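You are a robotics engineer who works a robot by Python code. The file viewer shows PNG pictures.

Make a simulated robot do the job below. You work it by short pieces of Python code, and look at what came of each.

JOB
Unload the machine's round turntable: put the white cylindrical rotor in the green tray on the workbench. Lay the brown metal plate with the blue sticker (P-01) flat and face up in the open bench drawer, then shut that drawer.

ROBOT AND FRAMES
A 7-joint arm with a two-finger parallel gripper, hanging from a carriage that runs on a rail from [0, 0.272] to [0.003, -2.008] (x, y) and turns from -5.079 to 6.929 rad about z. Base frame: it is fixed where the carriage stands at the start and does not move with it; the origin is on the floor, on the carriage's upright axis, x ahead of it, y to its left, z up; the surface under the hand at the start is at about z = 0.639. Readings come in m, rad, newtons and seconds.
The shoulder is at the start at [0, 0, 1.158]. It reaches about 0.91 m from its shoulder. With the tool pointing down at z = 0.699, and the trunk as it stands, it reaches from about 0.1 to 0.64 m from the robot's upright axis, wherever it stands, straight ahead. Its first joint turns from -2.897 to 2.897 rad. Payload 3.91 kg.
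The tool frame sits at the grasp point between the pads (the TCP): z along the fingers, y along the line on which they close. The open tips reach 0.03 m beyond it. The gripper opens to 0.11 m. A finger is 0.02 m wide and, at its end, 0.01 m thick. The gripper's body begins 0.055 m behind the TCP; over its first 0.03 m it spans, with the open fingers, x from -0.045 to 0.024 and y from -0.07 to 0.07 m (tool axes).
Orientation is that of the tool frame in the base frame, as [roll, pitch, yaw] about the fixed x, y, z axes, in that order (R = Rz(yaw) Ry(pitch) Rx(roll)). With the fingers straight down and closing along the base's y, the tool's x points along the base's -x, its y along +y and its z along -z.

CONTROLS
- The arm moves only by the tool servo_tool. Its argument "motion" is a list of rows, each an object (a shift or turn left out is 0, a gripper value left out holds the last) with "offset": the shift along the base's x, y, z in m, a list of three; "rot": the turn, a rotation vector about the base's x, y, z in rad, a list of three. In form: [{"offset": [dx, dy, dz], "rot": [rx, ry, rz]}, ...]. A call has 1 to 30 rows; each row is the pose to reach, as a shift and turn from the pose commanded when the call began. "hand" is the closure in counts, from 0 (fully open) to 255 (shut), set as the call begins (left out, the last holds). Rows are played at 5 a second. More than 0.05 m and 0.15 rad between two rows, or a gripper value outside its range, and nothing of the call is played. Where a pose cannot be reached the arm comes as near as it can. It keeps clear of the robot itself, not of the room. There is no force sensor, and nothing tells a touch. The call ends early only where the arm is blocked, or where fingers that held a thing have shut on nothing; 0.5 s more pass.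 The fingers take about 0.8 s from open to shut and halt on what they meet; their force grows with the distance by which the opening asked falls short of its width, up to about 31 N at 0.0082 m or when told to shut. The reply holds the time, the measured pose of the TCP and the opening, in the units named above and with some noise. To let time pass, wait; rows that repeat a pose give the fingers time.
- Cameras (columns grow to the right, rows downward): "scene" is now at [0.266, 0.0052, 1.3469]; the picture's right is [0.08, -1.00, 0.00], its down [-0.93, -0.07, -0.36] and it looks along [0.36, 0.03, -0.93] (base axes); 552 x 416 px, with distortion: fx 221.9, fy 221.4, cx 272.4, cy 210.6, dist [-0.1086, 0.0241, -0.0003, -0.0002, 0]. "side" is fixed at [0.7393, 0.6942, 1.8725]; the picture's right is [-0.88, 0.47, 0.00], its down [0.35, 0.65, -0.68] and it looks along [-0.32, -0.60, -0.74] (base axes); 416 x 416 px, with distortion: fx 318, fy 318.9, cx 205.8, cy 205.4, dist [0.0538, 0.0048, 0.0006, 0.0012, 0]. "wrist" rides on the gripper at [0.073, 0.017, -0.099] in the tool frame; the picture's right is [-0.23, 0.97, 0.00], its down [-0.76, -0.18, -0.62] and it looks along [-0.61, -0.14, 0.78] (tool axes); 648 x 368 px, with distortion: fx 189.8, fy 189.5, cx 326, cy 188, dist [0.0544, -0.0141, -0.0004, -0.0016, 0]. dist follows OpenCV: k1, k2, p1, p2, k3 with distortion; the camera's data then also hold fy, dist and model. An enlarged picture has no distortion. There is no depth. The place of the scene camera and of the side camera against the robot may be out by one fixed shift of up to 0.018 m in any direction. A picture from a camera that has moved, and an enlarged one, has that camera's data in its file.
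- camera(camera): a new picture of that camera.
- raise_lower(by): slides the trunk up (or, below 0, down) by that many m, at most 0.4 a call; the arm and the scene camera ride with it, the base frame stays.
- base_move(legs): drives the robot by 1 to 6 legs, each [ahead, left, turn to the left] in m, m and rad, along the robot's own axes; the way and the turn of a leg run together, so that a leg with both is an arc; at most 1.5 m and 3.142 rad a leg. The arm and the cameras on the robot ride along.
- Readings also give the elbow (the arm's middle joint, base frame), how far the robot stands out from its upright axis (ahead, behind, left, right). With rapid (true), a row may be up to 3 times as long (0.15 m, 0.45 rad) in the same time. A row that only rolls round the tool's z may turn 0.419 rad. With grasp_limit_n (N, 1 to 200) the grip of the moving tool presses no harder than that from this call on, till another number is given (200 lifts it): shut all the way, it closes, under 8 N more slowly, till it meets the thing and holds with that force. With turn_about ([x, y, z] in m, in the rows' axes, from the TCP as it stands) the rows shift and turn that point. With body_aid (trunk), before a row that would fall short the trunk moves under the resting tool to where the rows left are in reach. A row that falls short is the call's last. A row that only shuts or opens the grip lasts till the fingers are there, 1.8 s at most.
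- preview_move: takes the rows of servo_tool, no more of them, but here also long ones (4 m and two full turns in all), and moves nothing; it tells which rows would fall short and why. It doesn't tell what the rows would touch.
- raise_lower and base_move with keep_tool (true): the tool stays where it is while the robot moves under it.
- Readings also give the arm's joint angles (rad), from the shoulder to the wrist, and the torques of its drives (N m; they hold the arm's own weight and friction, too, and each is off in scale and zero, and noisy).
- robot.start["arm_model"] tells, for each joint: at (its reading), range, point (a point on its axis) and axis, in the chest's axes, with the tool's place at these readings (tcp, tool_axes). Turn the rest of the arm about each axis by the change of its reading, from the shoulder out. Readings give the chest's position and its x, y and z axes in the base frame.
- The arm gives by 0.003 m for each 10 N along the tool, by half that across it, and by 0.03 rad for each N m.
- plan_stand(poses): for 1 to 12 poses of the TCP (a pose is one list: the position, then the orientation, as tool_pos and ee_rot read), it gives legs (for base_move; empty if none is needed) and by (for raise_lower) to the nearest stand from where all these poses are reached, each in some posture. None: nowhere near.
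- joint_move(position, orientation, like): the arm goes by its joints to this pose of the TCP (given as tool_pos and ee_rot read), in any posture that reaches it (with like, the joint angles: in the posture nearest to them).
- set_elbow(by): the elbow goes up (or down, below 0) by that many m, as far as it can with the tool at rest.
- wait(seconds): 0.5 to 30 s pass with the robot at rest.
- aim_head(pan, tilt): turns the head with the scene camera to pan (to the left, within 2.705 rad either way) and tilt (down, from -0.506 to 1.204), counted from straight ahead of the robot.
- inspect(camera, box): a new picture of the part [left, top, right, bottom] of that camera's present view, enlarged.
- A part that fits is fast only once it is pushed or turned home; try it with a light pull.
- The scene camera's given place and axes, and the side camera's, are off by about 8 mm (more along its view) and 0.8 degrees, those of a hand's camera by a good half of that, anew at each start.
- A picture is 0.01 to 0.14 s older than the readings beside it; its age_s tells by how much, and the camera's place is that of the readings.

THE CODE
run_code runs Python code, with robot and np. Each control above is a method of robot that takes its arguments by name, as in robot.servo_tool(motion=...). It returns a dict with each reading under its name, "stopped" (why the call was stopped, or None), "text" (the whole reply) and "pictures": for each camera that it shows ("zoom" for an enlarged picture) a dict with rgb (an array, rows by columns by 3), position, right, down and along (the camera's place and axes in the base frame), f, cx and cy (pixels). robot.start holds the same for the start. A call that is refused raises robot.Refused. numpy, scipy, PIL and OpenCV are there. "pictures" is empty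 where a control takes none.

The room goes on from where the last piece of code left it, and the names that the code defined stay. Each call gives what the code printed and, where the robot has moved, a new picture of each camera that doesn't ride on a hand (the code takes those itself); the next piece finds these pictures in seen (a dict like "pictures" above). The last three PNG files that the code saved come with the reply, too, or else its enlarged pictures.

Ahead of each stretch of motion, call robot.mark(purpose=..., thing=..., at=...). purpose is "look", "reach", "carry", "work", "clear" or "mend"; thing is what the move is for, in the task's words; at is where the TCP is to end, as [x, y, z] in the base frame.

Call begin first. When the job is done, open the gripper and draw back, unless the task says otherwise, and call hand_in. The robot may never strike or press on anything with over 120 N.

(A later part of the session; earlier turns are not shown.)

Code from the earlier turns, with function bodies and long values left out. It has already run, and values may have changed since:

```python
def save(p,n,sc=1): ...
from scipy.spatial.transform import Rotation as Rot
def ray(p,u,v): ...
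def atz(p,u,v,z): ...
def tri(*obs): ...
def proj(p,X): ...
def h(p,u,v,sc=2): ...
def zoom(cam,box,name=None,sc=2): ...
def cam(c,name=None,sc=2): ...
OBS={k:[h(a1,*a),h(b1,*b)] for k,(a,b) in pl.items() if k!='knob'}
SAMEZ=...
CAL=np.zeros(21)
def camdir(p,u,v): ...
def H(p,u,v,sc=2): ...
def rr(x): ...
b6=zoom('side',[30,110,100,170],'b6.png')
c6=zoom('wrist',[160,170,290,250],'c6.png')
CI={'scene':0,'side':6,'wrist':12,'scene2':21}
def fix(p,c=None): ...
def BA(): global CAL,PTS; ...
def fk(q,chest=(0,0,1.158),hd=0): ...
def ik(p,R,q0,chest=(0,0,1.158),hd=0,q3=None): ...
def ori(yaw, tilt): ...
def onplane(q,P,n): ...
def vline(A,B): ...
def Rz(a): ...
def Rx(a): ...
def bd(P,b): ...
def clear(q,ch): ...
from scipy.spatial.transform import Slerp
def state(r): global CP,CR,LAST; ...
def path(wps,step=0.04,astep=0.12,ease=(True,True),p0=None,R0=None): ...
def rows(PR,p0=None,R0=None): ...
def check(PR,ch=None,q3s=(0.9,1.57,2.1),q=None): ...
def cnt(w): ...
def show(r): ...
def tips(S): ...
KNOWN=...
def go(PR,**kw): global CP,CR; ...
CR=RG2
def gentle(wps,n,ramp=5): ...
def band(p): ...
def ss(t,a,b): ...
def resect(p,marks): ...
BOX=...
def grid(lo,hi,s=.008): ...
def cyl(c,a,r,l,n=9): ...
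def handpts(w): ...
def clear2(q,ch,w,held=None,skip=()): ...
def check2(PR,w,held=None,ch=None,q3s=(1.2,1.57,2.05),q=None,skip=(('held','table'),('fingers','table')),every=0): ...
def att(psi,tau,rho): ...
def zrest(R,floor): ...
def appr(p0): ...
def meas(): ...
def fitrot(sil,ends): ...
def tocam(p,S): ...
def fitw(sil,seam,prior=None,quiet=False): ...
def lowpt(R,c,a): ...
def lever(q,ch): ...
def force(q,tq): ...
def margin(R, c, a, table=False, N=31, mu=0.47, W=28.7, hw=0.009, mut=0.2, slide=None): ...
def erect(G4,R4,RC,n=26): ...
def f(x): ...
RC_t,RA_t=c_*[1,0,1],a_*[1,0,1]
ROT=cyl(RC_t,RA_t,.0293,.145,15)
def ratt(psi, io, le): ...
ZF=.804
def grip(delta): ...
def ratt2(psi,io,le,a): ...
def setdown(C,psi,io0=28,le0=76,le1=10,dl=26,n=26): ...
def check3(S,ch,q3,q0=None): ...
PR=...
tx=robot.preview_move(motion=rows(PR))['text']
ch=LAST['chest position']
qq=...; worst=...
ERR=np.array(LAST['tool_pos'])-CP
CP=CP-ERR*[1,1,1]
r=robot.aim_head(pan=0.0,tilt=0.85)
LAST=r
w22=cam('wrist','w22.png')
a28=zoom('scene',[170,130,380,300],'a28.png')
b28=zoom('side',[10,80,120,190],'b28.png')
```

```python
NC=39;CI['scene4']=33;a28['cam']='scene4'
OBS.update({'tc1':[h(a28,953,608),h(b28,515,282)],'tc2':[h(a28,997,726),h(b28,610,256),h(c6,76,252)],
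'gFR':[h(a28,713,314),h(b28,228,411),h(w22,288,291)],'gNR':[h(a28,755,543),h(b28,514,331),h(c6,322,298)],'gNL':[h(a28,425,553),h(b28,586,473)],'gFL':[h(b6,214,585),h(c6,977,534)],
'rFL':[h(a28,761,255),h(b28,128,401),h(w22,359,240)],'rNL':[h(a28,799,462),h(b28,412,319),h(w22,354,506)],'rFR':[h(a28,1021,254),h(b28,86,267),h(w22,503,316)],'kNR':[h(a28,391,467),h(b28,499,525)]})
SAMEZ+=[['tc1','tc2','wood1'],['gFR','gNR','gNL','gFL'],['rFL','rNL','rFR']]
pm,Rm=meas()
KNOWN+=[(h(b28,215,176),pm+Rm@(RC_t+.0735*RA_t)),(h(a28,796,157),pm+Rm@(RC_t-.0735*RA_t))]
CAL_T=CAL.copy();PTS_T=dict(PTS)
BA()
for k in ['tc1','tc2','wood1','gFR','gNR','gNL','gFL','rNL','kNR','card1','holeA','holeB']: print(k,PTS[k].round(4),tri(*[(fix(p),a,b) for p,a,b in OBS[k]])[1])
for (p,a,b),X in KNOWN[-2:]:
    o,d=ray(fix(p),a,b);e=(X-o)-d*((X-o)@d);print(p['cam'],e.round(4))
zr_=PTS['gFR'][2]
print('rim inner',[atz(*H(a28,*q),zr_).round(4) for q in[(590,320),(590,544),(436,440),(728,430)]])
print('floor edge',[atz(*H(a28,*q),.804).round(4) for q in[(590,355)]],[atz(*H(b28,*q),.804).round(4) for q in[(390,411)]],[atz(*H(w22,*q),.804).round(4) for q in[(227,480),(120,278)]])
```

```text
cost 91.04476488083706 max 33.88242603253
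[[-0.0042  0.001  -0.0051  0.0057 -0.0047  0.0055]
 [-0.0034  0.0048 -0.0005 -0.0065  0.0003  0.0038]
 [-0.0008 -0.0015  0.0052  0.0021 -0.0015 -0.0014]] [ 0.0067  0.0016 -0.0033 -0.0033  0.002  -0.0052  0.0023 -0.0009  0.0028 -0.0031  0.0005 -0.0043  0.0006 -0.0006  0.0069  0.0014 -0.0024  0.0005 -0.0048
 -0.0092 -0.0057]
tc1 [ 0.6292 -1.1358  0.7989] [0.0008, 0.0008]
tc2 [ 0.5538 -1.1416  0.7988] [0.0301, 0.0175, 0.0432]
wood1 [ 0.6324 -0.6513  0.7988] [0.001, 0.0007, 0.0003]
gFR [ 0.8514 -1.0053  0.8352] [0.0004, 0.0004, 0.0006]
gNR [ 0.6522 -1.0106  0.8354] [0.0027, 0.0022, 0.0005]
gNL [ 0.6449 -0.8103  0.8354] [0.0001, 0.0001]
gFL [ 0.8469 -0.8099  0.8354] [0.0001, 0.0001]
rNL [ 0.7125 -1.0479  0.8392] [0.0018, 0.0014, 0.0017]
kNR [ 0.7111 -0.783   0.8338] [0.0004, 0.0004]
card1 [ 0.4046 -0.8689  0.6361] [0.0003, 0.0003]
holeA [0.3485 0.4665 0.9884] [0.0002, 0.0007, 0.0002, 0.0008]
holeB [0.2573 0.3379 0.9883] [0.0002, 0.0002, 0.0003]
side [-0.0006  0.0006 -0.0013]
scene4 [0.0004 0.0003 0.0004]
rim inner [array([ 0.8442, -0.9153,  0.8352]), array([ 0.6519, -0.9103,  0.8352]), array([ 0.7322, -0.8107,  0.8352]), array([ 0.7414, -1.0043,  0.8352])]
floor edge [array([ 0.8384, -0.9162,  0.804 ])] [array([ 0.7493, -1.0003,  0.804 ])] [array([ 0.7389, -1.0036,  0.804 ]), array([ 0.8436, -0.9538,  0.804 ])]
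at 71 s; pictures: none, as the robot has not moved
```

```python
OBS['tc1'].append(OBS['tc2'].pop())
BA()
for k in ['tc1','tc2','wood1','gFR','gNR','gNL','gFL','rNL','kNR','card1','holeA','holeB']: print(k,PTS[k].round(4),tri(*[(fix(p),a,b) for p,a,b in OBS[k]])[1])
zr_=PTS['gFR'][2]
print('rim inner',[atz(*H(a28,*q),zr_).round(4) for q in[(590,320),(590,544),(436,440),(728,430)]])
for zf in(.801,.804):print('floor edge',[atz(*H(a28,*q),zf).round(4) for q in[(590,355)]],[atz(*H(b28,*q),zf).round(4) for q in[(390,411)]],[atz(*H(w22,*q),zf).round(4) for q in[(227,480),(120,278)]])
BOX.update({'bench':([.498,-2,.77],[1.2,.2,.803]),'trayN':([.643,-1.01,.8],[.656,-.806,.838]),'trayF':([.841,-1.01,.8],[.853,-.806,.838]),'trayL':([.643,-.817,.8],[.853,-.806,.838]),'trayR':([.643,-1.01,.8],[.853,-1.0,.838]),'greytray':([.705,-.787,.8],[.92,-.46,.84]),'redtray':([.708,-1.26,.8],[.93,-1.045,.842])})
ZF=.8025
HP=handpts(.06);HPa=np.concatenate([HP[k][::2] for k in HP])
TB=[np.array(BOX[k]) for k in('trayN','trayF','trayL','trayR','greytray','redtray')]
def setdown(x,io0=28,le0=76,le1=10,dl=24,n=26):
    ex,ey,p0_,p1_,sx,sy=x
    t=np.arange(0,n+1);le=le0+(le1-le0)*ss(t,0,n-6);k=ss(t,10,n);io=io0*(1-k)+1e-3;psi=p0_+(p1_-p0_)*ss(t,4,n-4)
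    G=[grip(dl*x_) for x_ in k];R=np.array([ratt2(p_,i_,l_,g[1]) for p_,i_,l_,g in zip(psi,io,le,G)])
    E=[np.array([ex,ey,ZF])]
    for i in range(1,n+1): E.append(E[-1]+.0295*np.radians(le[i]-le[i-1])*(Rz(psi[i])@[1,0,0]))
    E=np.array(E)+np.outer(ss(t,0,n-6),[sx,sy,0])
    return np.array([e-lowpt(x_,*g) for e,x_,g in zip(E,R,G)]),R,G
def cost(x,ch,v=False):
    S=setdown(x*[1,1,1000,1000,1,1]);d=[]
    for p_,R_,g in list(zip(*S))[::2]:
        X=p_+np.r_[HPa,cyl(*g,.0298,.146,5)]@R_.T;X=X[X[:,2]<.87];d.append(min(bd(X,b).min() for b in TB))
    reach=np.linalg.norm(S[0]-.205*S[1][:,:,2]-ch,axis=1).max()
    if v: print(np.round(d,3),reach.round(3))
    return -min(d)+2*max(0,reach-.69)+.2*np.hypot(x[4],x[5])+max(0,x[2]+.036)
from scipy.optimize import minimize
for cz in(1.16,1.095):
    ch=np.array([-.002,-.8825,cz]);best=None
    for x0 in([.73,-.965,-.04,-.04,.0,.0],[.735,-.965,-.04,-.02,.005,-.01]):
        x0=np.array(x0);s=minimize(cost,x0,args=(ch,),method='Nelder-Mead',options={'maxfev':350,'initial_simplex':np.r_[[x0],x0+.008*np.eye(6)]})
        print(cz,s.x.round(4),round(s.fun,4));cost(s.x,ch,True)
```

```text
cost 43.91615606553518 max 2.959723648284035
[[-0.004   0.0009 -0.0051  0.0056 -0.0047  0.0051]
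 [-0.0033  0.0048  0.0001 -0.0062  0.0001  0.0037]
 [-0.0009 -0.0015  0.0053  0.0018 -0.0005 -0.002 ]] [ 0.0068  0.0018 -0.0034 -0.0031  0.0021 -0.0054  0.0021 -0.0013  0.0025 -0.003   0.0005 -0.0045  0.0005 -0.0009  0.0066  0.0001 -0.0022 -0.0016 -0.0048
 -0.0071 -0.0039]
tc1 [ 0.6279 -1.136   0.7991] [0.0004, 0.0003, 0.0001]
tc2 [ 0.552  -1.1416  0.799 ] [0.0011, 0.0011]
wood1 [ 0.6327 -0.6508  0.7991] [0.0009, 0.0007, 0.0003]
gFR [ 0.8514 -1.0058  0.8351] [0.0004, 0.0004, 0.0005]
gNR [ 0.6517 -1.0106  0.8352] [0.0022, 0.0022, 0.0009]
gNL [ 0.6447 -0.8097  0.8353] [0.0003, 0.0003]
gFL [ 0.8472 -0.8094  0.8353] [0.0001, 0.0001]
rNL [ 0.7123 -1.0487  0.8386] [0.0021, 0.0014, 0.0017]
kNR [ 0.7109 -0.7825  0.834 ] [0.0005, 0.0005]
card1 [ 0.4051 -0.8678  0.6372] [0.0001, 0.0001]
holeA [0.3485 0.4663 0.9885] [0.0002, 0.0007, 0.0002, 0.0008]
holeB [0.2574 0.3377 0.9884] [0.0002, 0.0001, 0.0003]
rim inner [array([ 0.8443, -0.9155,  0.8351]), array([ 0.6514, -0.91  ,  0.8351]), array([ 0.7323, -0.8104,  0.8351]), array([ 0.741 , -1.0045,  0.8351])]
floor edge [array([ 0.8411, -0.9166,  0.801 ])] [array([ 0.7493, -1.0051,  0.801 ])] [array([ 0.7388, -1.006 ,  0.801 ]), array([ 0.8446, -0.9557,  0.801 ])]
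floor edge [array([ 0.8383, -0.9164,  0.804 ])] [array([ 0.7494, -1.0003,  0.804 ])] [array([ 0.7387, -1.004 ,  0.804 ]), array([ 0.8435, -0.9542,  0.804 ])]
1.16 [ 0.7118 -0.954  -0.0424 -0.027   0.      0.    ] 0.0
[0.    0.    0.003 0.011 0.013 0.009 0.005 0.002 0.    0.    0.    0.    0.    0.   ] 0.68
1.16 [ 0.7289 -0.9622 -0.0409 -0.0106 -0.     -0.    ] 0.0
[0.    0.002 0.006 0.009 0.012 0.016 0.02  0.018 0.012 0.    0.    0.    0.    0.   ] 0.684
1.095 [ 0.7224 -0.9597 -0.0404 -0.0309 -0.     -0.    ] 0.0
[0.    0.001 0.007 0.011 0.014 0.018 0.015 0.012 0.01  0.001 0.    0.    0.    0.   ] 0.685
1.095 [ 0.7311 -0.9598 -0.0409 -0.0146 -0.      0.    ] 0.0
[0.    0.001 0.006 0.011 0.015 0.018 0.022 0.02  0.012 0.    0.    0.    0.    0.   ] 0.68
at 71 s; pictures: none, as the robot has not moved
```

```python
def sd(P,b):
    lo,hi=b;q=np.maximum(lo-P,P-hi);return np.linalg.norm(np.maximum(q,0),axis=-1)+np.minimum(q.max(-1),0)
def traysd(X):
    inner=np.minimum(np.minimum(X[:,0]-.655,.842-X[:,0]),np.minimum(X[:,1]+1.001,-.815-X[:,1]));up=X[:,2]-.838
    return np.where((inner>0)&(up>0),np.hypot(inner,up),np.maximum(inner,up)).min()
def setdown(x,n=28,le0=82):
    ex,ey,p0_,p1_,io0,le1,dl=x
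    t=np.arange(0,n+1);k1=ss(t,0,n-10);le=le0+(le1-le0)*k1;k=ss(t,8,n);io=io0*(1-k)+1e-3;psi=p0_+(p1_-p0_)*k1
    G=[grip(dl*ss(-i_,-48,6)/ss(0,-48,6)) for i_ in io];R=np.array([ratt2(p_,i_,l_,g[1]) for p_,i_,l_,g in zip(psi,io,le,G)])
    E=[np.array([ex,ey,ZF])]
    for i in range(1,n+1): E.append(E[-1]+.0295*np.radians(le[i]-le[i-1])*(Rz(psi[i])@[1,0,0]))
    return np.array([e-lowpt(x_,*g) for e,x_,g in zip(E,R,G)]),R,G
def cost(e,rest,ch,v=False):
    S=setdown([*e,*rest]);d=[traysd(p_+np.r_[HPa,cyl(*g,.0298,.146,9)]@R_.T) for p_,R_,g in list(zip(*S))[::2]]
    reach=np.linalg.norm(S[0]-.205*S[1][:,:,2]-ch,axis=1).max()
    if v: print('  ',np.round(d,3),reach.round(3),'C',(S[0][-1]+S[1][-1]@S[2][-1][0]).round(3))
    return -min(d)+2*max(0,reach-.694)
ch=np.array([-.002,-.8825,1.16])
for rest in([-45,-45,55,10,28],[-50,-70,55,6,32],[-50,-90,55,0,34],[-50,-110,55,0,34],[-50,-125,55,0,34]):
    s=minimize(cost,[.72,-.91],args=(rest,ch),method='Nelder-Mead',options={'maxfev':90,'initial_simplex':[[.72,-.91],[.70,-.91],[.72,-.93]]})
    print(rest,s.x.round(4),round(-s.fun,4));cost(s.x,rest,ch,True);S=setdown([*s.x,*rest])
    for q3 in(1.3,1.9): m=check3(S,ch,q3)
    print('  ',margin(S[1][0],*S[2][0]),[float(margin(R_,*g,True)) for R_,g in zip(S[1][::4],S[2][::4])])
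```

```text
[-45, -45, 55, 10, 28] [ 0.7159 -0.9603] -0.0042
   [-0.004 -0.003 -0.001  0.002  0.005  0.001 -0.002 -0.003 -0.002  0.001  0.005  0.005 -0.001 -0.004 -0.004] 0.691 C [ 0.74  -0.884  0.832]
   1.3 [[1.11, 1.05, 0.47, 0.59], [1.3, 1.91, 0.44, -0.27], [1.46, 2.72, 0.95, -1.17], [0.6, 2.15, 1.21, -1.17]]
   1.9 [[1.11, -0.37, 0.34, 1.48], [1.3, -0.28, -0.02, 1.34], [1.46, -0.58, -0.69, 1.34], [0.6, -1.56, -1.03, 1.92]]
   1.2 [2.86, 2.39, 1.91, 1.59, 1.39, 1.29, 1.24, 1.23]
[-50, -70, 55, 6, 32] [ 0.7027 -0.9375] -0.0096
   [ 0.002  0.001 -0.002 -0.005 -0.008 -0.01  -0.009 -0.007 -0.003  0.001  0.006  0.011  0.013  0.011  0.011] 0.694 C [ 0.751 -0.879  0.832]
   1.3 [[1.06, 0.93, 0.61, 0.73], [1.24, 1.49, 0.54, 0.17], [1.43, 2.36, 0.83, -0.72], [0.55, 2.09, 1.12, -0.68]]
   1.9 [[1.06, -0.21, 0.48, 1.36], [1.24, 0.09, 0.21, 1.01], [1.43, 2.25, 0.44, -1.3], [0.55, 1.51, 0.95, -0.72]]
   1.2 [2.86, 2.37, 1.89, 1.58, 1.39, 1.3, 1.27, 1.26]
[-50, -90, 55, 0, 34] [ 0.6961 -0.9217] -0.0115
   [-0.005 -0.006 -0.008 -0.01  -0.011 -0.011 -0.009 -0.005  0.001  0.007  0.013  0.017  0.015  0.015  0.015] 0.694 C [ 0.754 -0.883  0.832]
   1.3 [[1.08, 0.94, 0.63, 0.72], [1.22, 1.38, 0.6, 0.29], [1.38, 2.11, 0.82, -0.41], [0.55, 2.06, 1.08, -0.3]]
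   1.9 [[1.08, -0.19, 0.5, 1.35], [1.22, 0.14, 0.29, 0.99], [1.38, 1.8, 0.36, -0.74], [0.55, 1.48, 0.92, -0.34]]
   1.2 [2.86, 2.35, 1.87, 1.57, 1.41, 1.34, 1.32, 1.31]
[-50, -110, 55, 0, 34] [ 0.6883 -0.9235] -0.0137
   [-0.011 -0.012 -0.012 -0.014 -0.014 -0.011 -0.009 -0.007 -0.004 -0.     0.005  0.01   0.013  0.014  0.013] 0.694 C [ 0.75  -0.908  0.832]
   1.3 [[1.13, 0.99, 0.63, 0.69], [1.2, 1.3, 0.65, 0.38], [1.29, 1.81, 0.82, -0.05], [0.55, 1.9, 1.07, 0.09]]
   1.9 [[1.13, -0.19, 0.47, 1.36], [1.2, 0.14, 0.37, 1.01], [1.29, 1.15, 0.38, 0.02], [0.55, 1.31, 0.9, 0.09]]
   1.2 [2.86, 2.35, 1.87, 1.57, 1.41, 1.34, 1.32, 1.31]
[-50, -125, 55, 0, 34] [ 0.6823 -0.9237] -0.016
   [-0.015 -0.015 -0.016 -0.016 -0.014 -0.013 -0.013 -0.01  -0.007 -0.003 -0.     0.004  0.007  0.008  0.009] 0.694 C [ 0.741 -0.925  0.832]
   1.3 [[1.17, 1.02, 0.62, 0.66], [1.19, 1.24, 0.69, 0.45], [1.2, 1.59, 0.87, 0.22], [0.55, 1.79, 1.1, 0.39]]
   1.9 [[1.17, -0.18, 0.45, 1.36], [1.19, 0.14, 0.43, 1.03], [1.2, 0.81, 0.5, 0.45], [0.55, 1.18, 0.93, 0.41]]
   1.2 [2.86, 2.35, 1.87, 1.57, 1.41, 1.34, 1.32, 1.31]
at 71 s; pictures: none, as the robot has not moved
```

```python
def setdown(x,n=28,le0=82):
    ex,ey,cx,cy,p0_,p1_,io0,le1,dl=x
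    t=np.arange(0,n+1);k1=ss(t,0,n-10);le=le0+(le1-le0)*k1;k=ss(t,6,n);io=io0*(1-k)+1e-3;psi=p0_+(p1_-p0_)*k1
    G=[grip(dl*ss(-i_,-min(48,io0),6)/ss(0,-min(48,io0),6)) for i_ in io];R=np.array([ratt2(p_,i_,l_,g[1]) for p_,i_,l_,g in zip(psi,io,le,G)])
    C=np.array([ex,ey])+np.outer(ss(t,2,n-3),[cx-ex,cy-ey])
    return np.array([[*(c_-(x_@g[0])[:2]),ZF-lowpt(x_,*g)[2]] for c_,x_,g in zip(C,R,G)]),R,G
for cz in(1.16,1.10):
  ch=np.array([-.002,-.8825,cz])
  for rest in([-48,-50,45,10,26],[-50,-80,48,5,32],[-50,-115,52,0,34]):
    x0=np.array([.75,-.92,.742,-.908])
    s=minimize(lambda e:cost(e,rest,ch)+.05*np.linalg.norm(e[2:]-[.745,-.908])+.05*np.linalg.norm(e[:2]-e[2:]),x0,method='Nelder-Mead',options={'maxfev':200,'initial_simplex':np.r_[[x0],x0+.01*np.eye(4)]})
    print(cz,rest,s.x.round(4));cost(s.x,rest,ch,True);S=setdown([*s.x,*rest])
    for q3 in(1.3,1.8): m=check3(S,ch,q3)
    print('  ',margin(S[1][0],*S[2][0]),'edge',np.array([p_+lowpt(R_,*g) for p_,R_,g in zip(*S)])[::7,:2].round(3).tolist())
```

```text
1.16 [-48, -50, 45, 10, 26] [ 0.7603 -0.9335  0.7387 -0.9094]
   [0.007 0.007 0.007 0.009 0.011 0.012 0.014 0.015 0.017 0.015 0.012 0.01  0.009 0.009 0.009] 0.694 C [ 0.739 -0.909  0.832]
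   1.3 [[0.67, 0.61, 0.71, 0.8], [0.95, 1.24, 0.51, 0.18], [1.12, 2.23, 0.81, -0.95], [0.55, 2.08, 1.2, -1.06]]
   1.8 [[0.67, -0.09, 0.66, 1.07], [0.95, 0.33, 0.32, 0.63], [1.12, 1.92, 0.54, -1.19], [0.55, 1.6, 1.06, -1.11]]
   1.21 edge [[0.738, -0.953], [0.735, -0.951], [0.714, -0.95], [0.69, -0.953], [0.684, -0.955]]
1.16 [-50, -80, 48, 5, 32] [ 0.7551 -0.9352  0.745  -0.908 ]
   [0.008 0.008 0.01  0.014 0.019 0.025 0.023 0.02  0.018 0.016 0.014 0.013 0.013 0.013 0.013] 0.69 C [ 0.745 -0.908  0.832]
   1.3 [[0.7, 0.63, 0.72, 0.84], [0.89, 1.09, 0.6, 0.4], [1.02, 1.89, 0.79, -0.43], [0.62, 2.07, 1.13, -0.55]]
   1.8 [[0.7, -0.07, 0.67, 1.12], [0.89, 0.27, 0.45, 0.77], [1.02, 1.42, 0.51, -0.46], [0.62, 1.59, 0.97, -0.6]]
   1.21 edge [[0.735, -0.952], [0.731, -0.945], [0.708, -0.931], [0.682, -0.921], [0.675, -0.92]]
1.16 [-50, -115, 52, 0, 34] [ 0.7405 -0.9263  0.745  -0.9081]
   [0.01  0.011 0.017 0.02  0.018 0.016 0.015 0.014 0.013 0.012 0.012 0.011 0.011 0.011 0.011] 0.692 C [ 0.745 -0.908  0.832]
   1.3 [[0.86, 0.75, 0.67, 0.82], [0.91, 1.04, 0.68, 0.54], [0.9, 1.52, 0.86, 0.16], [0.59, 1.87, 1.08, 0.18]]
   1.8 [[0.86, -0.04, 0.59, 1.18], [0.91, 0.27, 0.53, 0.88], [0.9, 0.94, 0.64, 0.28], [0.59, 1.38, 0.93, 0.17]]
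   1.21 edge [[0.725, -0.94], [0.721, -0.931], [0.705, -0.905], [0.687, -0.882], [0.68, -0.878]]
1.1 [-48, -50, 45, 10, 26] [ 0.7449 -0.9158  0.7449 -0.9136]
   [0.001 0.001 0.008 0.02  0.025 0.024 0.022 0.02  0.018 0.017 0.016 0.015 0.015 0.015 0.015] 0.692 C [ 0.745 -0.914  0.832]
   1.3 [[0.95, 0.82, 0.66, 0.54], [1.14, 1.41, 0.56, -0.07], [1.24, 2.18, 0.91, -0.99], [0.58, 2.04, 1.28, -1.07]]
   1.8 [[0.95, -0.01, 0.55, 0.95], [1.14, 0.5, 0.29, 0.38], [1.24, 1.85, 0.59, -1.21], [0.58, 1.56, 1.14, -1.11]]
   1.21 edge [[0.723, -0.936], [0.722, -0.935], [0.71, -0.944], [0.695, -0.956], [0.69, -0.96]]
1.1 [-50, -80, 48, 5, 32] [ 0.7573 -0.9352  0.7455 -0.919 ]
   [0.008 0.008 0.01  0.013 0.017 0.022 0.025 0.021 0.019 0.017 0.015 0.014 0.013 0.013 0.013] 0.682 C [ 0.745 -0.919  0.832]
   1.3 [[0.86, 0.75, 0.68, 0.64], [0.99, 1.18, 0.62, 0.21], [1.08, 1.85, 0.85, -0.5], [0.72, 2.04, 1.23, -0.6]]
   1.8 [[0.86, -0.03, 0.6, 1.0], [0.99, 0.35, 0.43, 0.6], [1.08, 1.38, 0.56, -0.52], [0.72, 1.57, 1.05, -0.65]]
   1.21 edge [[0.737, -0.952], [0.733, -0.947], [0.709, -0.937], [0.683, -0.931], [0.675, -0.931]]
1.1 [-50, -115, 52, 0, 34] [ 0.7451 -0.9262  0.745  -0.9155]
   [0.01  0.011 0.017 0.024 0.022 0.019 0.018 0.016 0.015 0.013 0.012 0.011 0.011 0.011 0.011] 0.683 C [ 0.745 -0.915  0.832]
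   1.3 [[0.97, 0.84, 0.64, 0.63], [0.99, 1.1, 0.69, 0.39], [0.95, 1.5, 0.92, 0.07], [0.7, 1.87, 1.18, 0.1]]
   1.8 [[0.97, -0.01, 0.54, 1.07], [0.99, 0.31, 0.52, 0.75], [0.95, 0.92, 0.68, 0.2], [0.7, 1.37, 0.99, 0.09]]
   1.21 edge [[0.729, -0.94], [0.725, -0.932], [0.707, -0.909], [0.687, -0.889], [0.68, -0.885]]
at 71 s; pictures: none, as the robot has not moved
```

```python
ch=np.array(LAST['chest position']);X_=[.746,-.925,.7465,-.908,-50,-103,54,0,33];cost(np.array(X_[:4]),X_[4:],ch,True)
S=setdown(X_);P0,R0_=S[0][0],S[1][0]
PR=gentle([(np.r_[P0[:2]+[.002,-.002],.965],att(-48,87,88)),(np.r_[P0[:2],.918],ratt2(-49,30,85,RA_t)),(P0-[0,0,.001],R0_)],26,7)
check2(PR,.06,ROT,q3s=(1.2,1.8),skip=(('held','bench'),))
print([(round(float((p_+lowpt(R_,RC_t,RA_t))[2]-ZF),3),float(margin(R_,RC_t,RA_t))) for p_,R_ in list(zip(*PR))[::3]])
worst=min(traysd(p_+np.r_[HPa,ROT]@R_.T) for p_,R_ in zip(*PR));print(worst,max(Rot.from_matrix(a_@b_.T).magnitude() for a_,b_ in zip(PR[1][1:],PR[1][:-1])))
tx=robot.preview_move(motion=rows(PR))['text'];print(tx)
print(robot.preview_move(motion=rows((np.r_[PR[0][1::3],S[0][::2]],np.r_[PR[1][1::3],S[1][::2]])))['text'])
if tx.startswith('every') and worst>.008:
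    robot.mark(purpose='carry',thing='white cylindrical rotor',at=S[0][-1].tolist())
    r=go(PR);print(force(LAST['joint angles'],LAST['joint torques']))
    w23=cam('wrist','w23.png');a29=zoom('scene',[220,160,350,265],'a29.png');b29=zoom('side',[30,105,105,180],'b29.png')
```

```text
[0.01  0.012 0.019 0.027 0.025 0.022 0.019 0.018 0.017 0.015 0.014 0.014 0.014 0.014 0.014] 0.691 C [ 0.746 -0.908  0.832]
q3 1.2 err 0.0 [-0.59  1.04  1.2   0.83  0.85  0.7   0.83] [((0.008, 23), ('body', 'trayL')), ((0.016, 20), ('held', 'trayR')), ((0.023, 24), ('body', 'greytray')), ((0.027, 20), ('held', 'trayN')), ((0.029, 23), ('box', 'trayN'))]
q3 1.8 err 0.0 [-0.61  1.29  1.8   0.83 -0.05  0.59  1.22] [((0.008, 23), ('body', 'trayL')), ((0.016, 20), ('held', 'trayR')), ((0.023, 24), ('body', 'greytray')), ((0.027, 20), ('held', 'trayN')), ((0.029, 23), ('box', 'trayN'))]
[(0.235, 1.95), (0.211, 1.93), (0.154, 1.86), (0.105, 1.64), (0.075, 1.44), (0.05, 1.31), (0.025, 1.24), (0.006, 1.22), (-0.001, 1.21)]
0.009079027047030555 0.0632516628380928
every row is in reach
every row is in reach
{'stopped': None, 'time': 76.4, 'tool_pos': [0.7473, -0.9178, 0.8911], 'ee_rot': [1.937, -0.886, 0.406], 'gripper_width': 0.0596, 'joint angles': [-0.62, 1.098, 1.332, 0.843, 0.693, 0.658, 0.866], 'joint torques': [1.08, 36.93, -14.95, 9.32, -3.88, -0.39, -0.29], 'elbow': [0.2825, -0.7275, 1.0057], 'chest position': [-0.0011, -0.8827, 1.1609], 'robot x, y, heading': [0.0047, -0.8852, 0.0]}
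err [-0.0002 -0.0009  0.0044] [-0.0077  0.0072 -0.0048]
(array([ 4.3,  1.5, 21.2]), array([ 0.28,  0.41,  0.26, -0.68, -0.4 ,  0.76,  0.07]))
at 76 s; pictures: scene, side, w23.png, a29.png, b29.png
```

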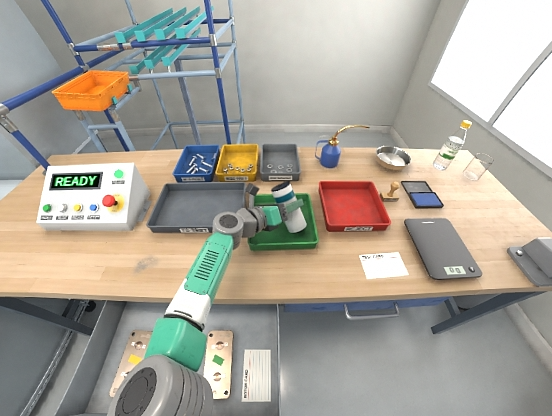

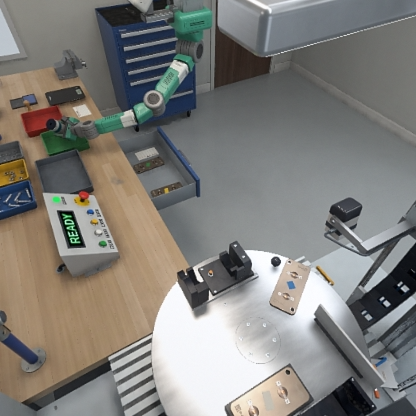

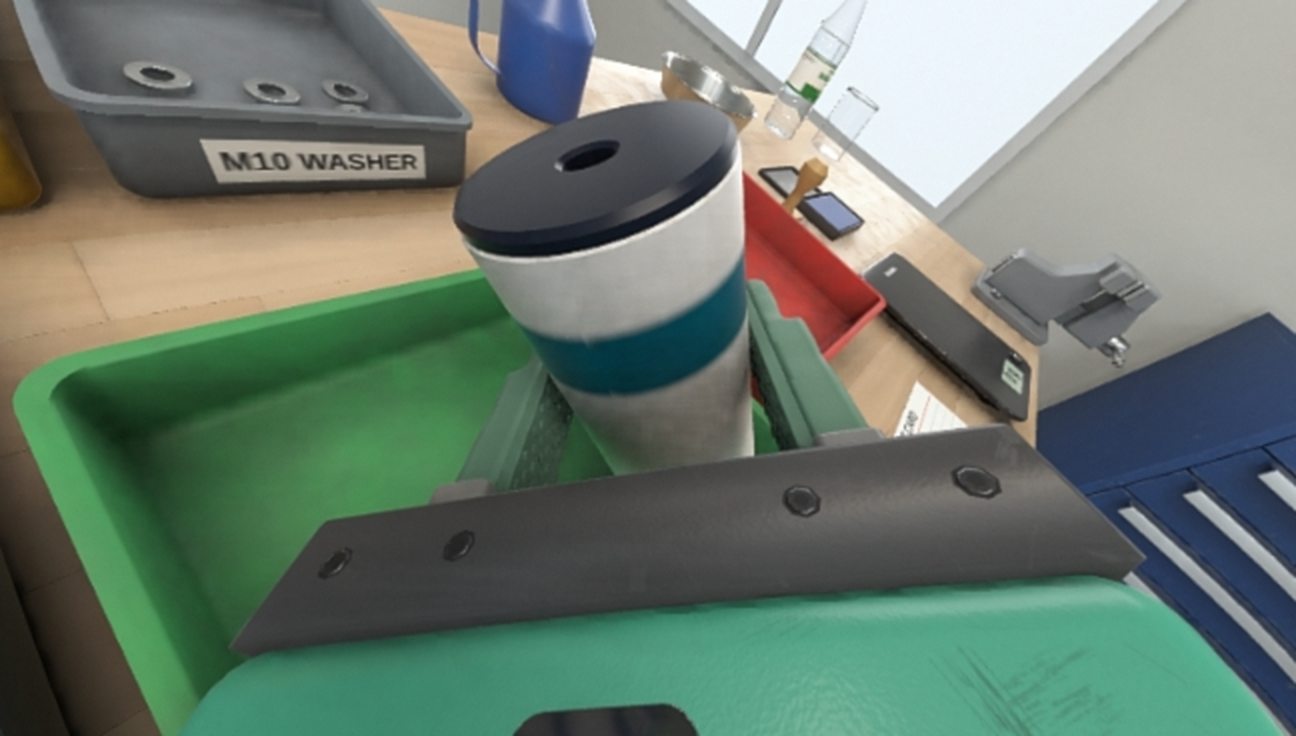

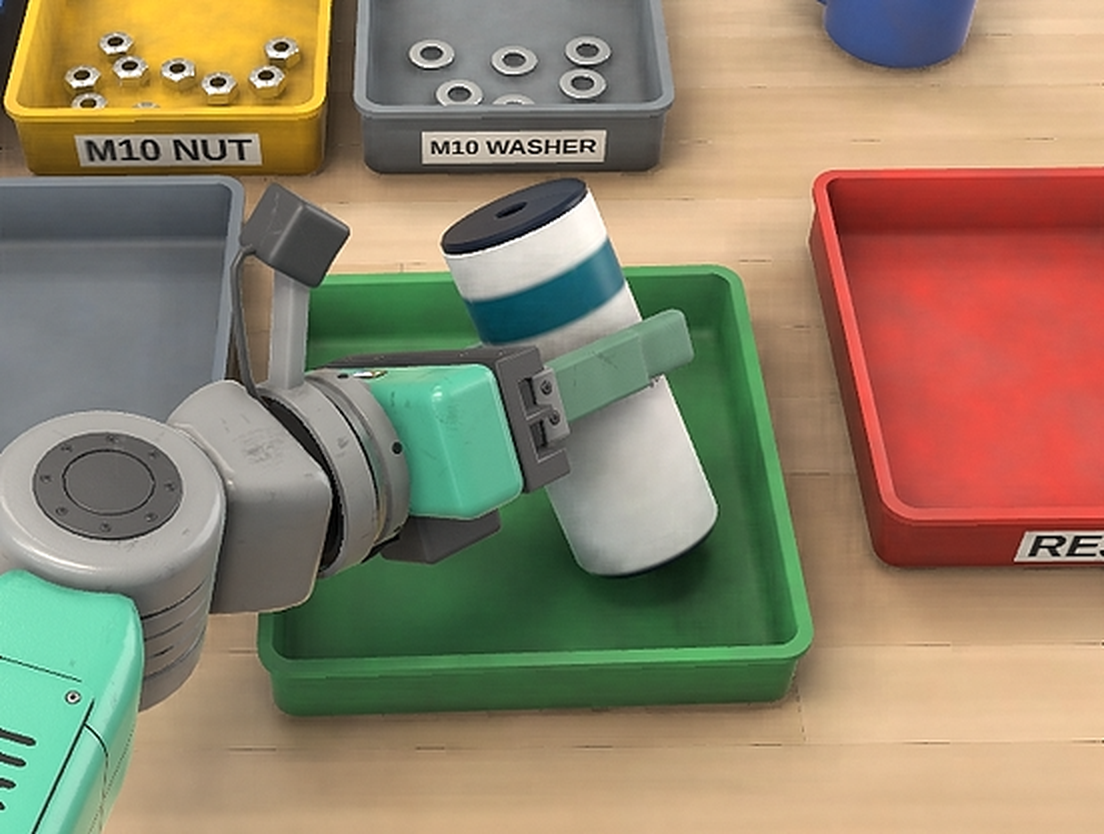

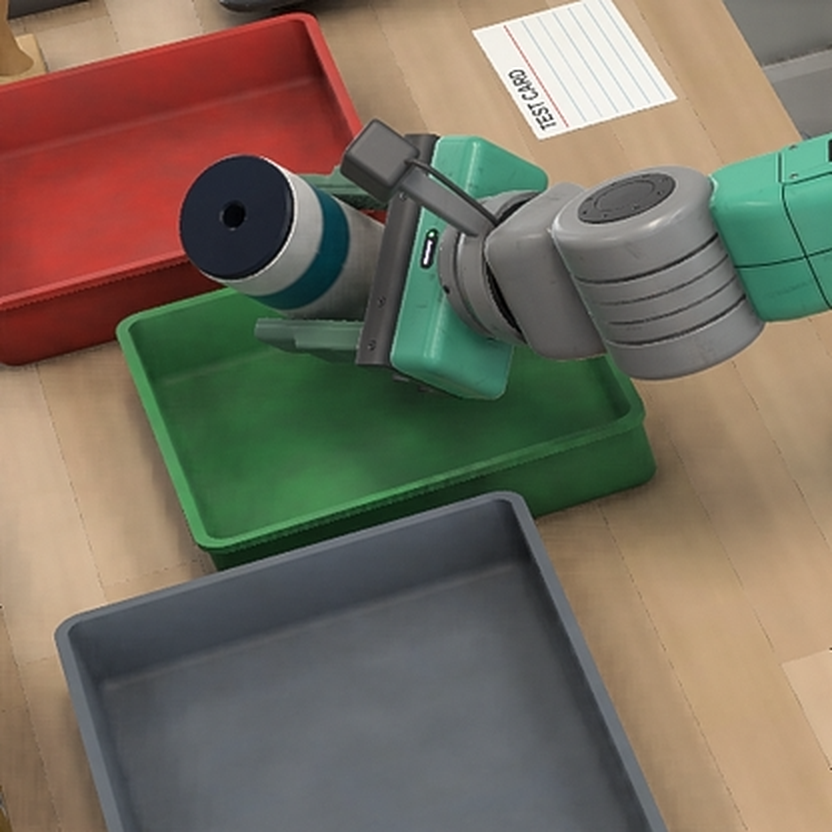

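```python
def seg(S,i0,i1,n,ramp=4):
    i=np.arange(n)+.5;w=np.sin(np.pi/2*np.minimum(1,np.minimum(i,n-i)/ramp));t=np.clip(i0+(i1-i0)*np.cumsum(w)/w.sum(),0,len(S[0])-1);k=np.arange(len(S[0]))
    return np.stack([np.interp(t,k,S[0][:,j]) for j in range(3)],1),Slerp(k,Rot.from_matrix(S[1]))(t).as_matrix()
PR=seg(S,0,19,19,2.5);PR=(PR[0]-[0,0,.001],PR[1])
tx=robot.preview_move(motion=rows(PR))['text'];print(tx)
if tx.startswith('every'):
    r=go(PR);print(force(LAST['joint angles'],LAST['joint torques']))
    w24=cam('wrist','w24.png');a30=zoom('scene',[220,160,350,265],'a30.png');b30=zoom('side',[30,105,105,180],'b30.png')
```

```text
every row is in reach
{'stopped': None, 'time': 80.4, 'tool_pos': [0.7535, -0.9122, 0.8655], 'ee_rot': [3.14, -0.473, -0.229], 'gripper_width': 0.0596, 'joint angles': [-0.312, 1.648, 2.217, 0.815, 1.14, 0.71, -0.204], 'joint torques': [2.09, 39.66, -8.54, -4.61, 0.13, -1.63, -0.37], 'elbow': [0.3507, -0.799, 1.1622], 'chest position': [0.0002, -0.8821, 1.1587], 'robot x, y, heading': [0.0047, -0.8852, 0.0]}
err [ 0.0009 -0.0001  0.0014] [ 0.0002  0.0072 -0.0028]
(array([-6.8,  0.4, 21.8]), array([ 0.17,  0.31,  0.66,  0.38,  0.35, -0.35, -0.01]))
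at 80 s; pictures: scene, side, w24.png, a30.png, b30.png
```

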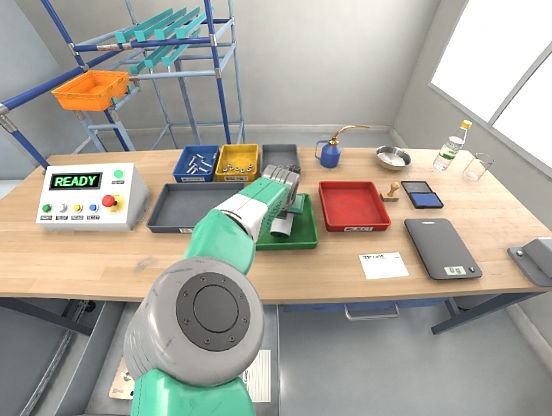

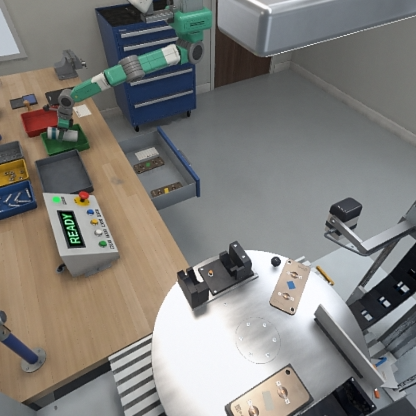

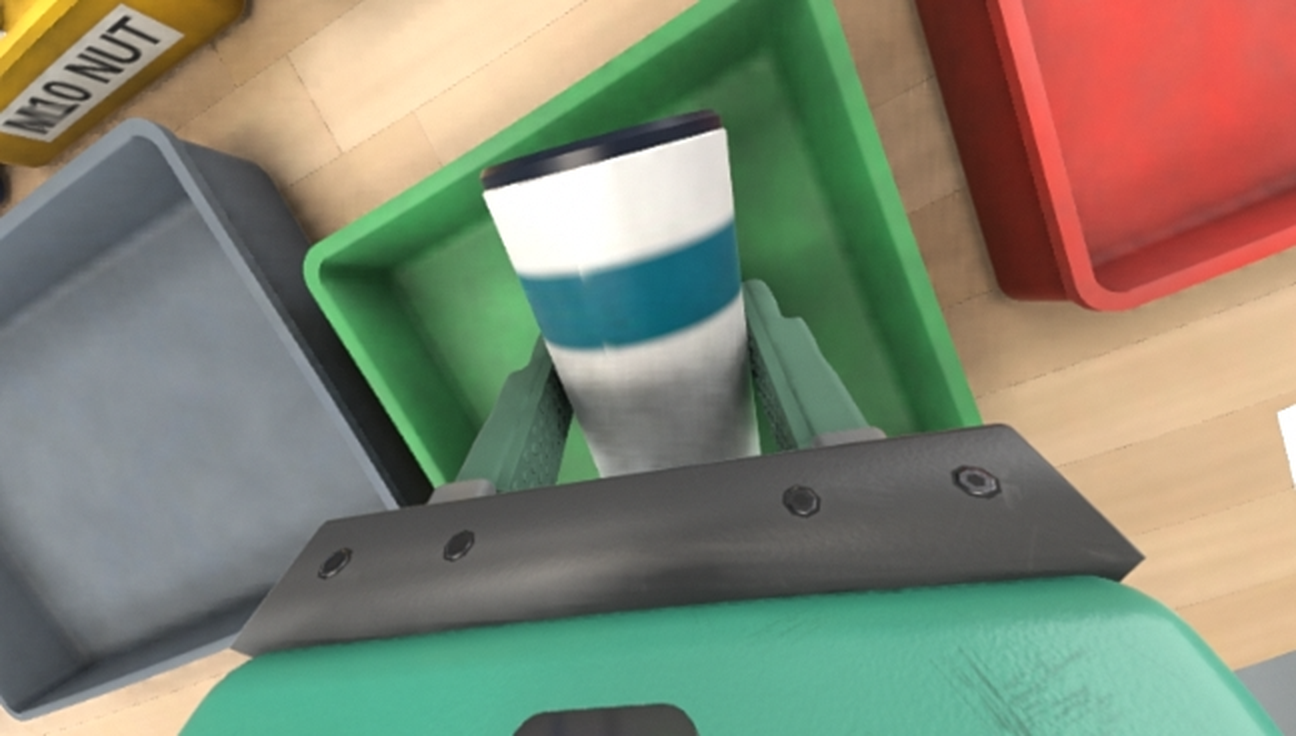

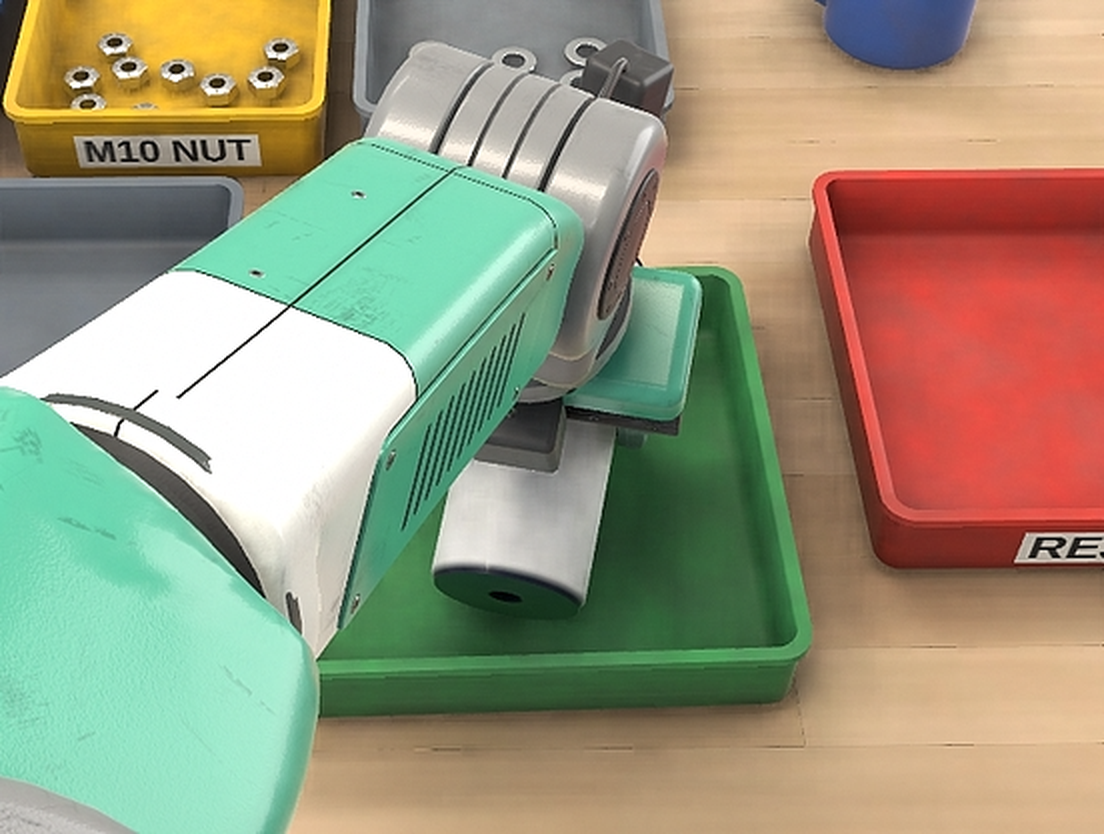

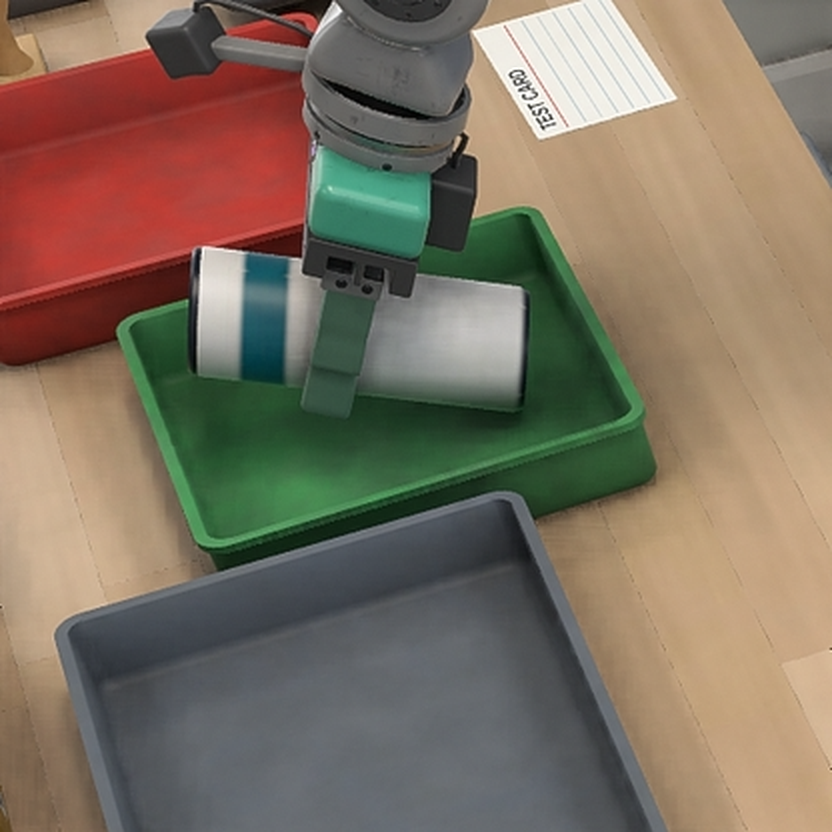

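```python
c,a,_=fitw([(484,195),(601,472),(726,132),(760,452)],[(560,173),(585,274),(604,350)]);print(S[2][19],S[2][-1],S[0][-1])
pm,Rm=meas();print('com',pm+Rm@c,'edge',pm+lowpt(Rm,c,a))
PR=seg(S,19,26,9,3);PR=(PR[0]-np.outer(.001+.008*ss(np.arange(1,10),4,9),[0,0,1]),PR[1]);print(PR[0].round(3))
tx=robot.preview_move(motion=rows(PR))['text'];print(tx)
if tx.startswith('every'):
    r=go(PR);print(force(LAST['joint angles'],LAST['joint torques']))
    w25=cam('wrist','w25.png');b31=zoom('side',[30,105,105,180],'b31.png')
```

```text
fit [-0.0112  0.0008  0.006 ] [ 6.7 -0.1] res 0.0004 offset 0.0113 depth z 0.0073
(array([-0.01067368,  0.        ,  0.00687563]), array([0.98999181, 0.        , 0.14112485])) (array([-0.01056177,  0.        ,  0.00646691]), array([0.92379571, 0.        , 0.38288574])) [ 0.75359405 -0.90963779  0.84201943]
com [ 0.74626326 -0.91129323  0.85509548] edge [ 0.69102271 -0.89851076  0.80248758]
[[ 0.753 -0.912  0.863]
 [ 0.753 -0.911  0.86 ]
 [ 0.753 -0.911  0.857]
 [ 0.753 -0.91   0.853]
 [ 0.753 -0.91   0.849]
 [ 0.753 -0.91   0.844]
 [ 0.753 -0.91   0.839]
 [ 0.753 -0.91   0.836]
 [ 0.753 -0.91   0.834]]
every row is in reach
{'stopped': None, 'time': 82.6, 'tool_pos': [0.7538, -0.9101, 0.8405], 'ee_rot': [3.139, -0.41, -0.227], 'gripper_width': 0.0596, 'joint angles': [-0.255, 1.564, 2.187, 0.649, 1.103, 0.798, -0.099], 'joint torques': [1.53, 33.38, -5.77, -4.47, 0.23, -1.45, -0.28], 'elbow': [0.3573, -0.8218, 1.1332], 'chest position': [-0.0, -0.8823, 1.1589], 'robot x, y, heading': [0.0046, -0.8852, 0.0]}
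err [ 0.0003 -0.0005  0.006 ] [-0.0034 -0.0043 -0.0011]
(array([3. , 0.6, 8.8]), array([ 0.03, -0.07, -0.17, -0.13,  0.16,  0.16,  0.08]))
at 83 s; pictures: scene, side, w25.png, b31.png
```

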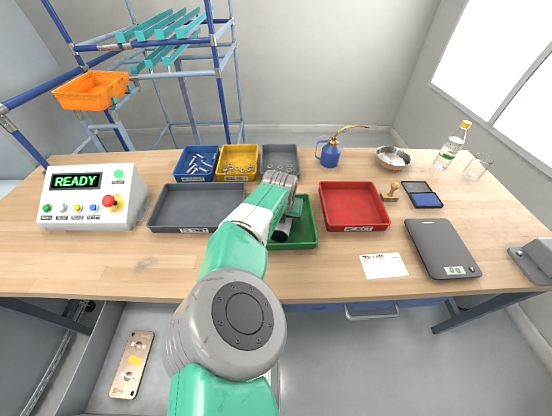

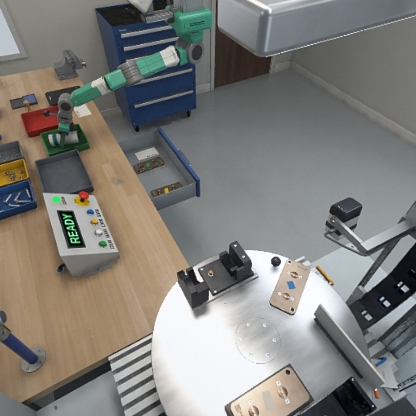

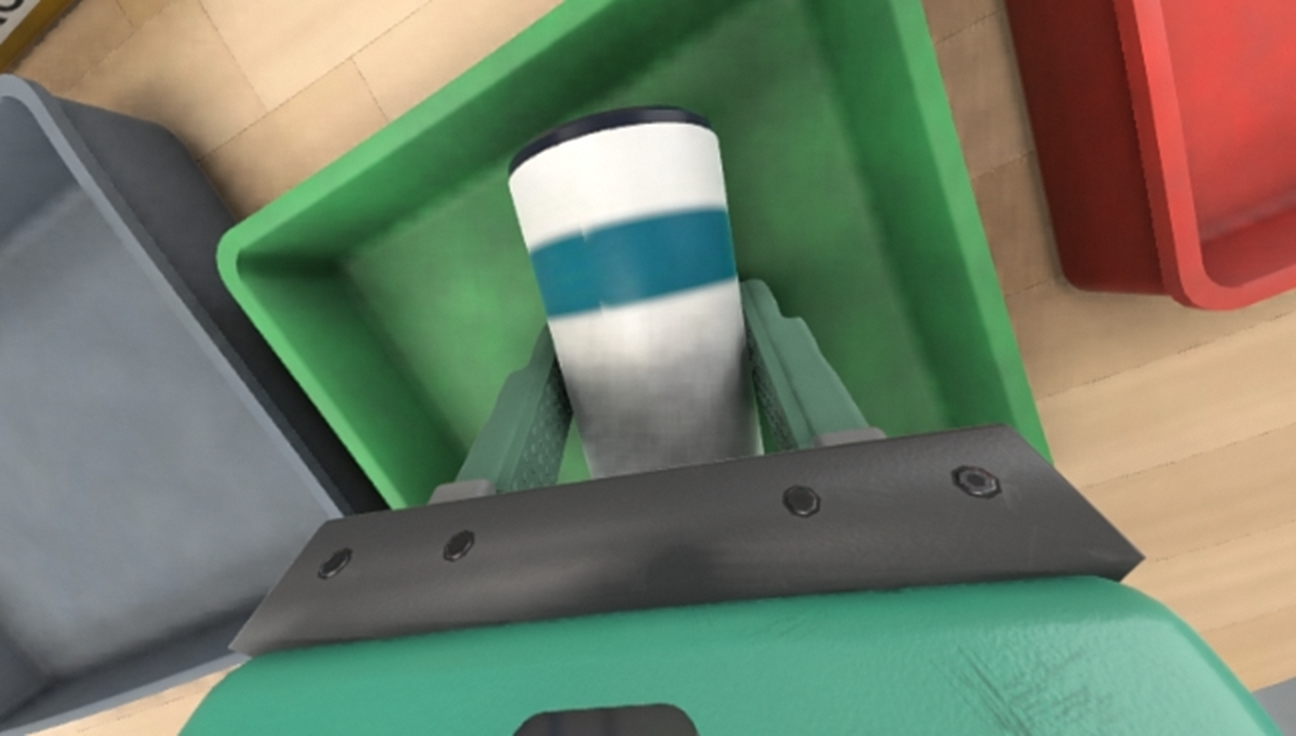

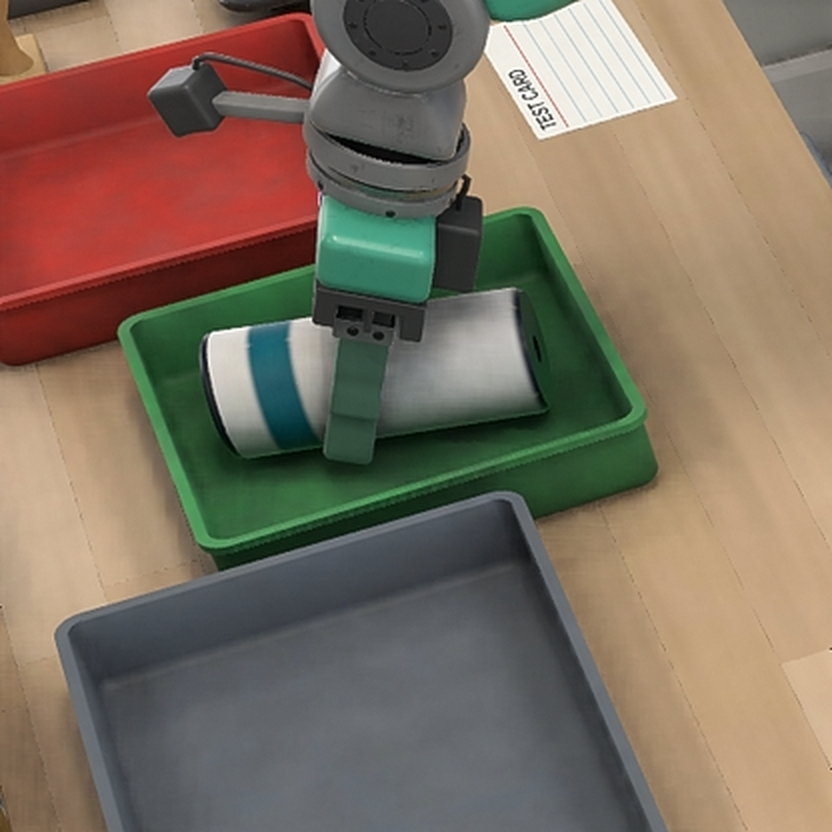

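```python
zt_=CR[:,2].copy();p_=CP.copy()
robot.mark(purpose='clear',thing='white cylindrical rotor',at=(p_-.12*zt_).tolist())
r=go(([CP+[0,0,.003]],[CR]),hand=cnt(.096))
if LAST['gripper_width']<.07: LAST=robot.wait(seconds=.5)
PR=path([(p_-.055*zt_,CR),(p_-.12*zt_,CR),([.56,-.66,1.04],att(8,22,0)),([.23,-.37,1.08],att(33.9,22,0))],step=.048)
check2(PR,.096,None,q3s=(1.3,2.1),skip=(('fingers','bench'),))
tx=robot.preview_move(motion=rows(PR))['text'];print(tx,len(PR[0]))
if tx.startswith('every') and LAST['gripper_width']>.07:
    robot.mark(purpose='clear',thing='white cylindrical rotor',at=[.23,-.37,1.08])
    r=go(PR)
    a32=zoom('scene',[220,160,350,265],'a32.png');a33=zoom('scene',[60,280,300,416],'a33.png');a32['cam']=a33['cam']='scene4'
    w26=cam('wrist','w26.png')
```

```text
{'stopped': None, 'time': 84.3, 'tool_pos': [0.7537, -0.909, 0.8372], 'ee_rot': [3.137, -0.401, -0.227], 'gripper_width': 0.0964, 'joint angles': [-0.257, 1.559, 2.185, 0.649, 1.103, 0.803, -0.098], 'joint torques': [2.02, 26.62, -3.6, -1.42, -0.25, -0.28, -0.39], 'elbow': [0.3527, -0.8229, 1.1312], 'chest position': [0.0023, -0.8828, 1.1592], 'robot x, y, heading': [0.0047, -0.8852, 0.0]}
err [ 0.0002  0.0006 -0.0003] [-0.0032  0.0048 -0.0019]
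q3 1.3 err 0.0 [-2.07  1.6   1.3   1.74  1.6   1.46 -0.26] [((0.026, 0), ('fingers', 'trayL')), ((0.028, 0), ('fingers', 'trayR')), ((0.055, 0), ('box', 'trayN')), ((0.056, 0), ('fingers', 'greytray')), ((0.059, 0), ('body', 'trayL'))]
q3 2.1 err 0.001 [-2.08  2.16  1.82  1.73  1.04  0.89 -0.1 ] [((0.026, 0), ('fingers', 'trayL')), ((0.028, 0), ('fingers', 'trayR')), ((0.055, 0), ('box', 'trayN')), ((0.056, 0), ('fingers', 'greytray')), ((0.059, 0), ('body', 'trayL'))]
every row is in reach 20
{'stopped': None, 'time': 88.8, 'tool_pos': [0.2313, -0.3682, 1.0815], 'ee_rot': [3.138, -0.387, 0.587], 'gripper_width': 0.0964, 'joint angles': [-2.114, 1.862, 1.532, 1.728, 1.358, 1.183, -0.225], 'joint torques': [2.41, 18.42, -7.92, 0.22, -0.11, -0.22, -0.42], 'elbow': [-0.1421, -0.5707, 1.2625], 'chest position': [0.0024, -0.8827, 1.1593], 'robot x, y, heading': [0.0046, -0.8852, 0.0]}
err [0.0013 0.0018 0.0015] [-0.0011 -0.0044 -0.006 ]
at 89 s; pictures: scene, side, a32.png, a33.png, w26.png
```

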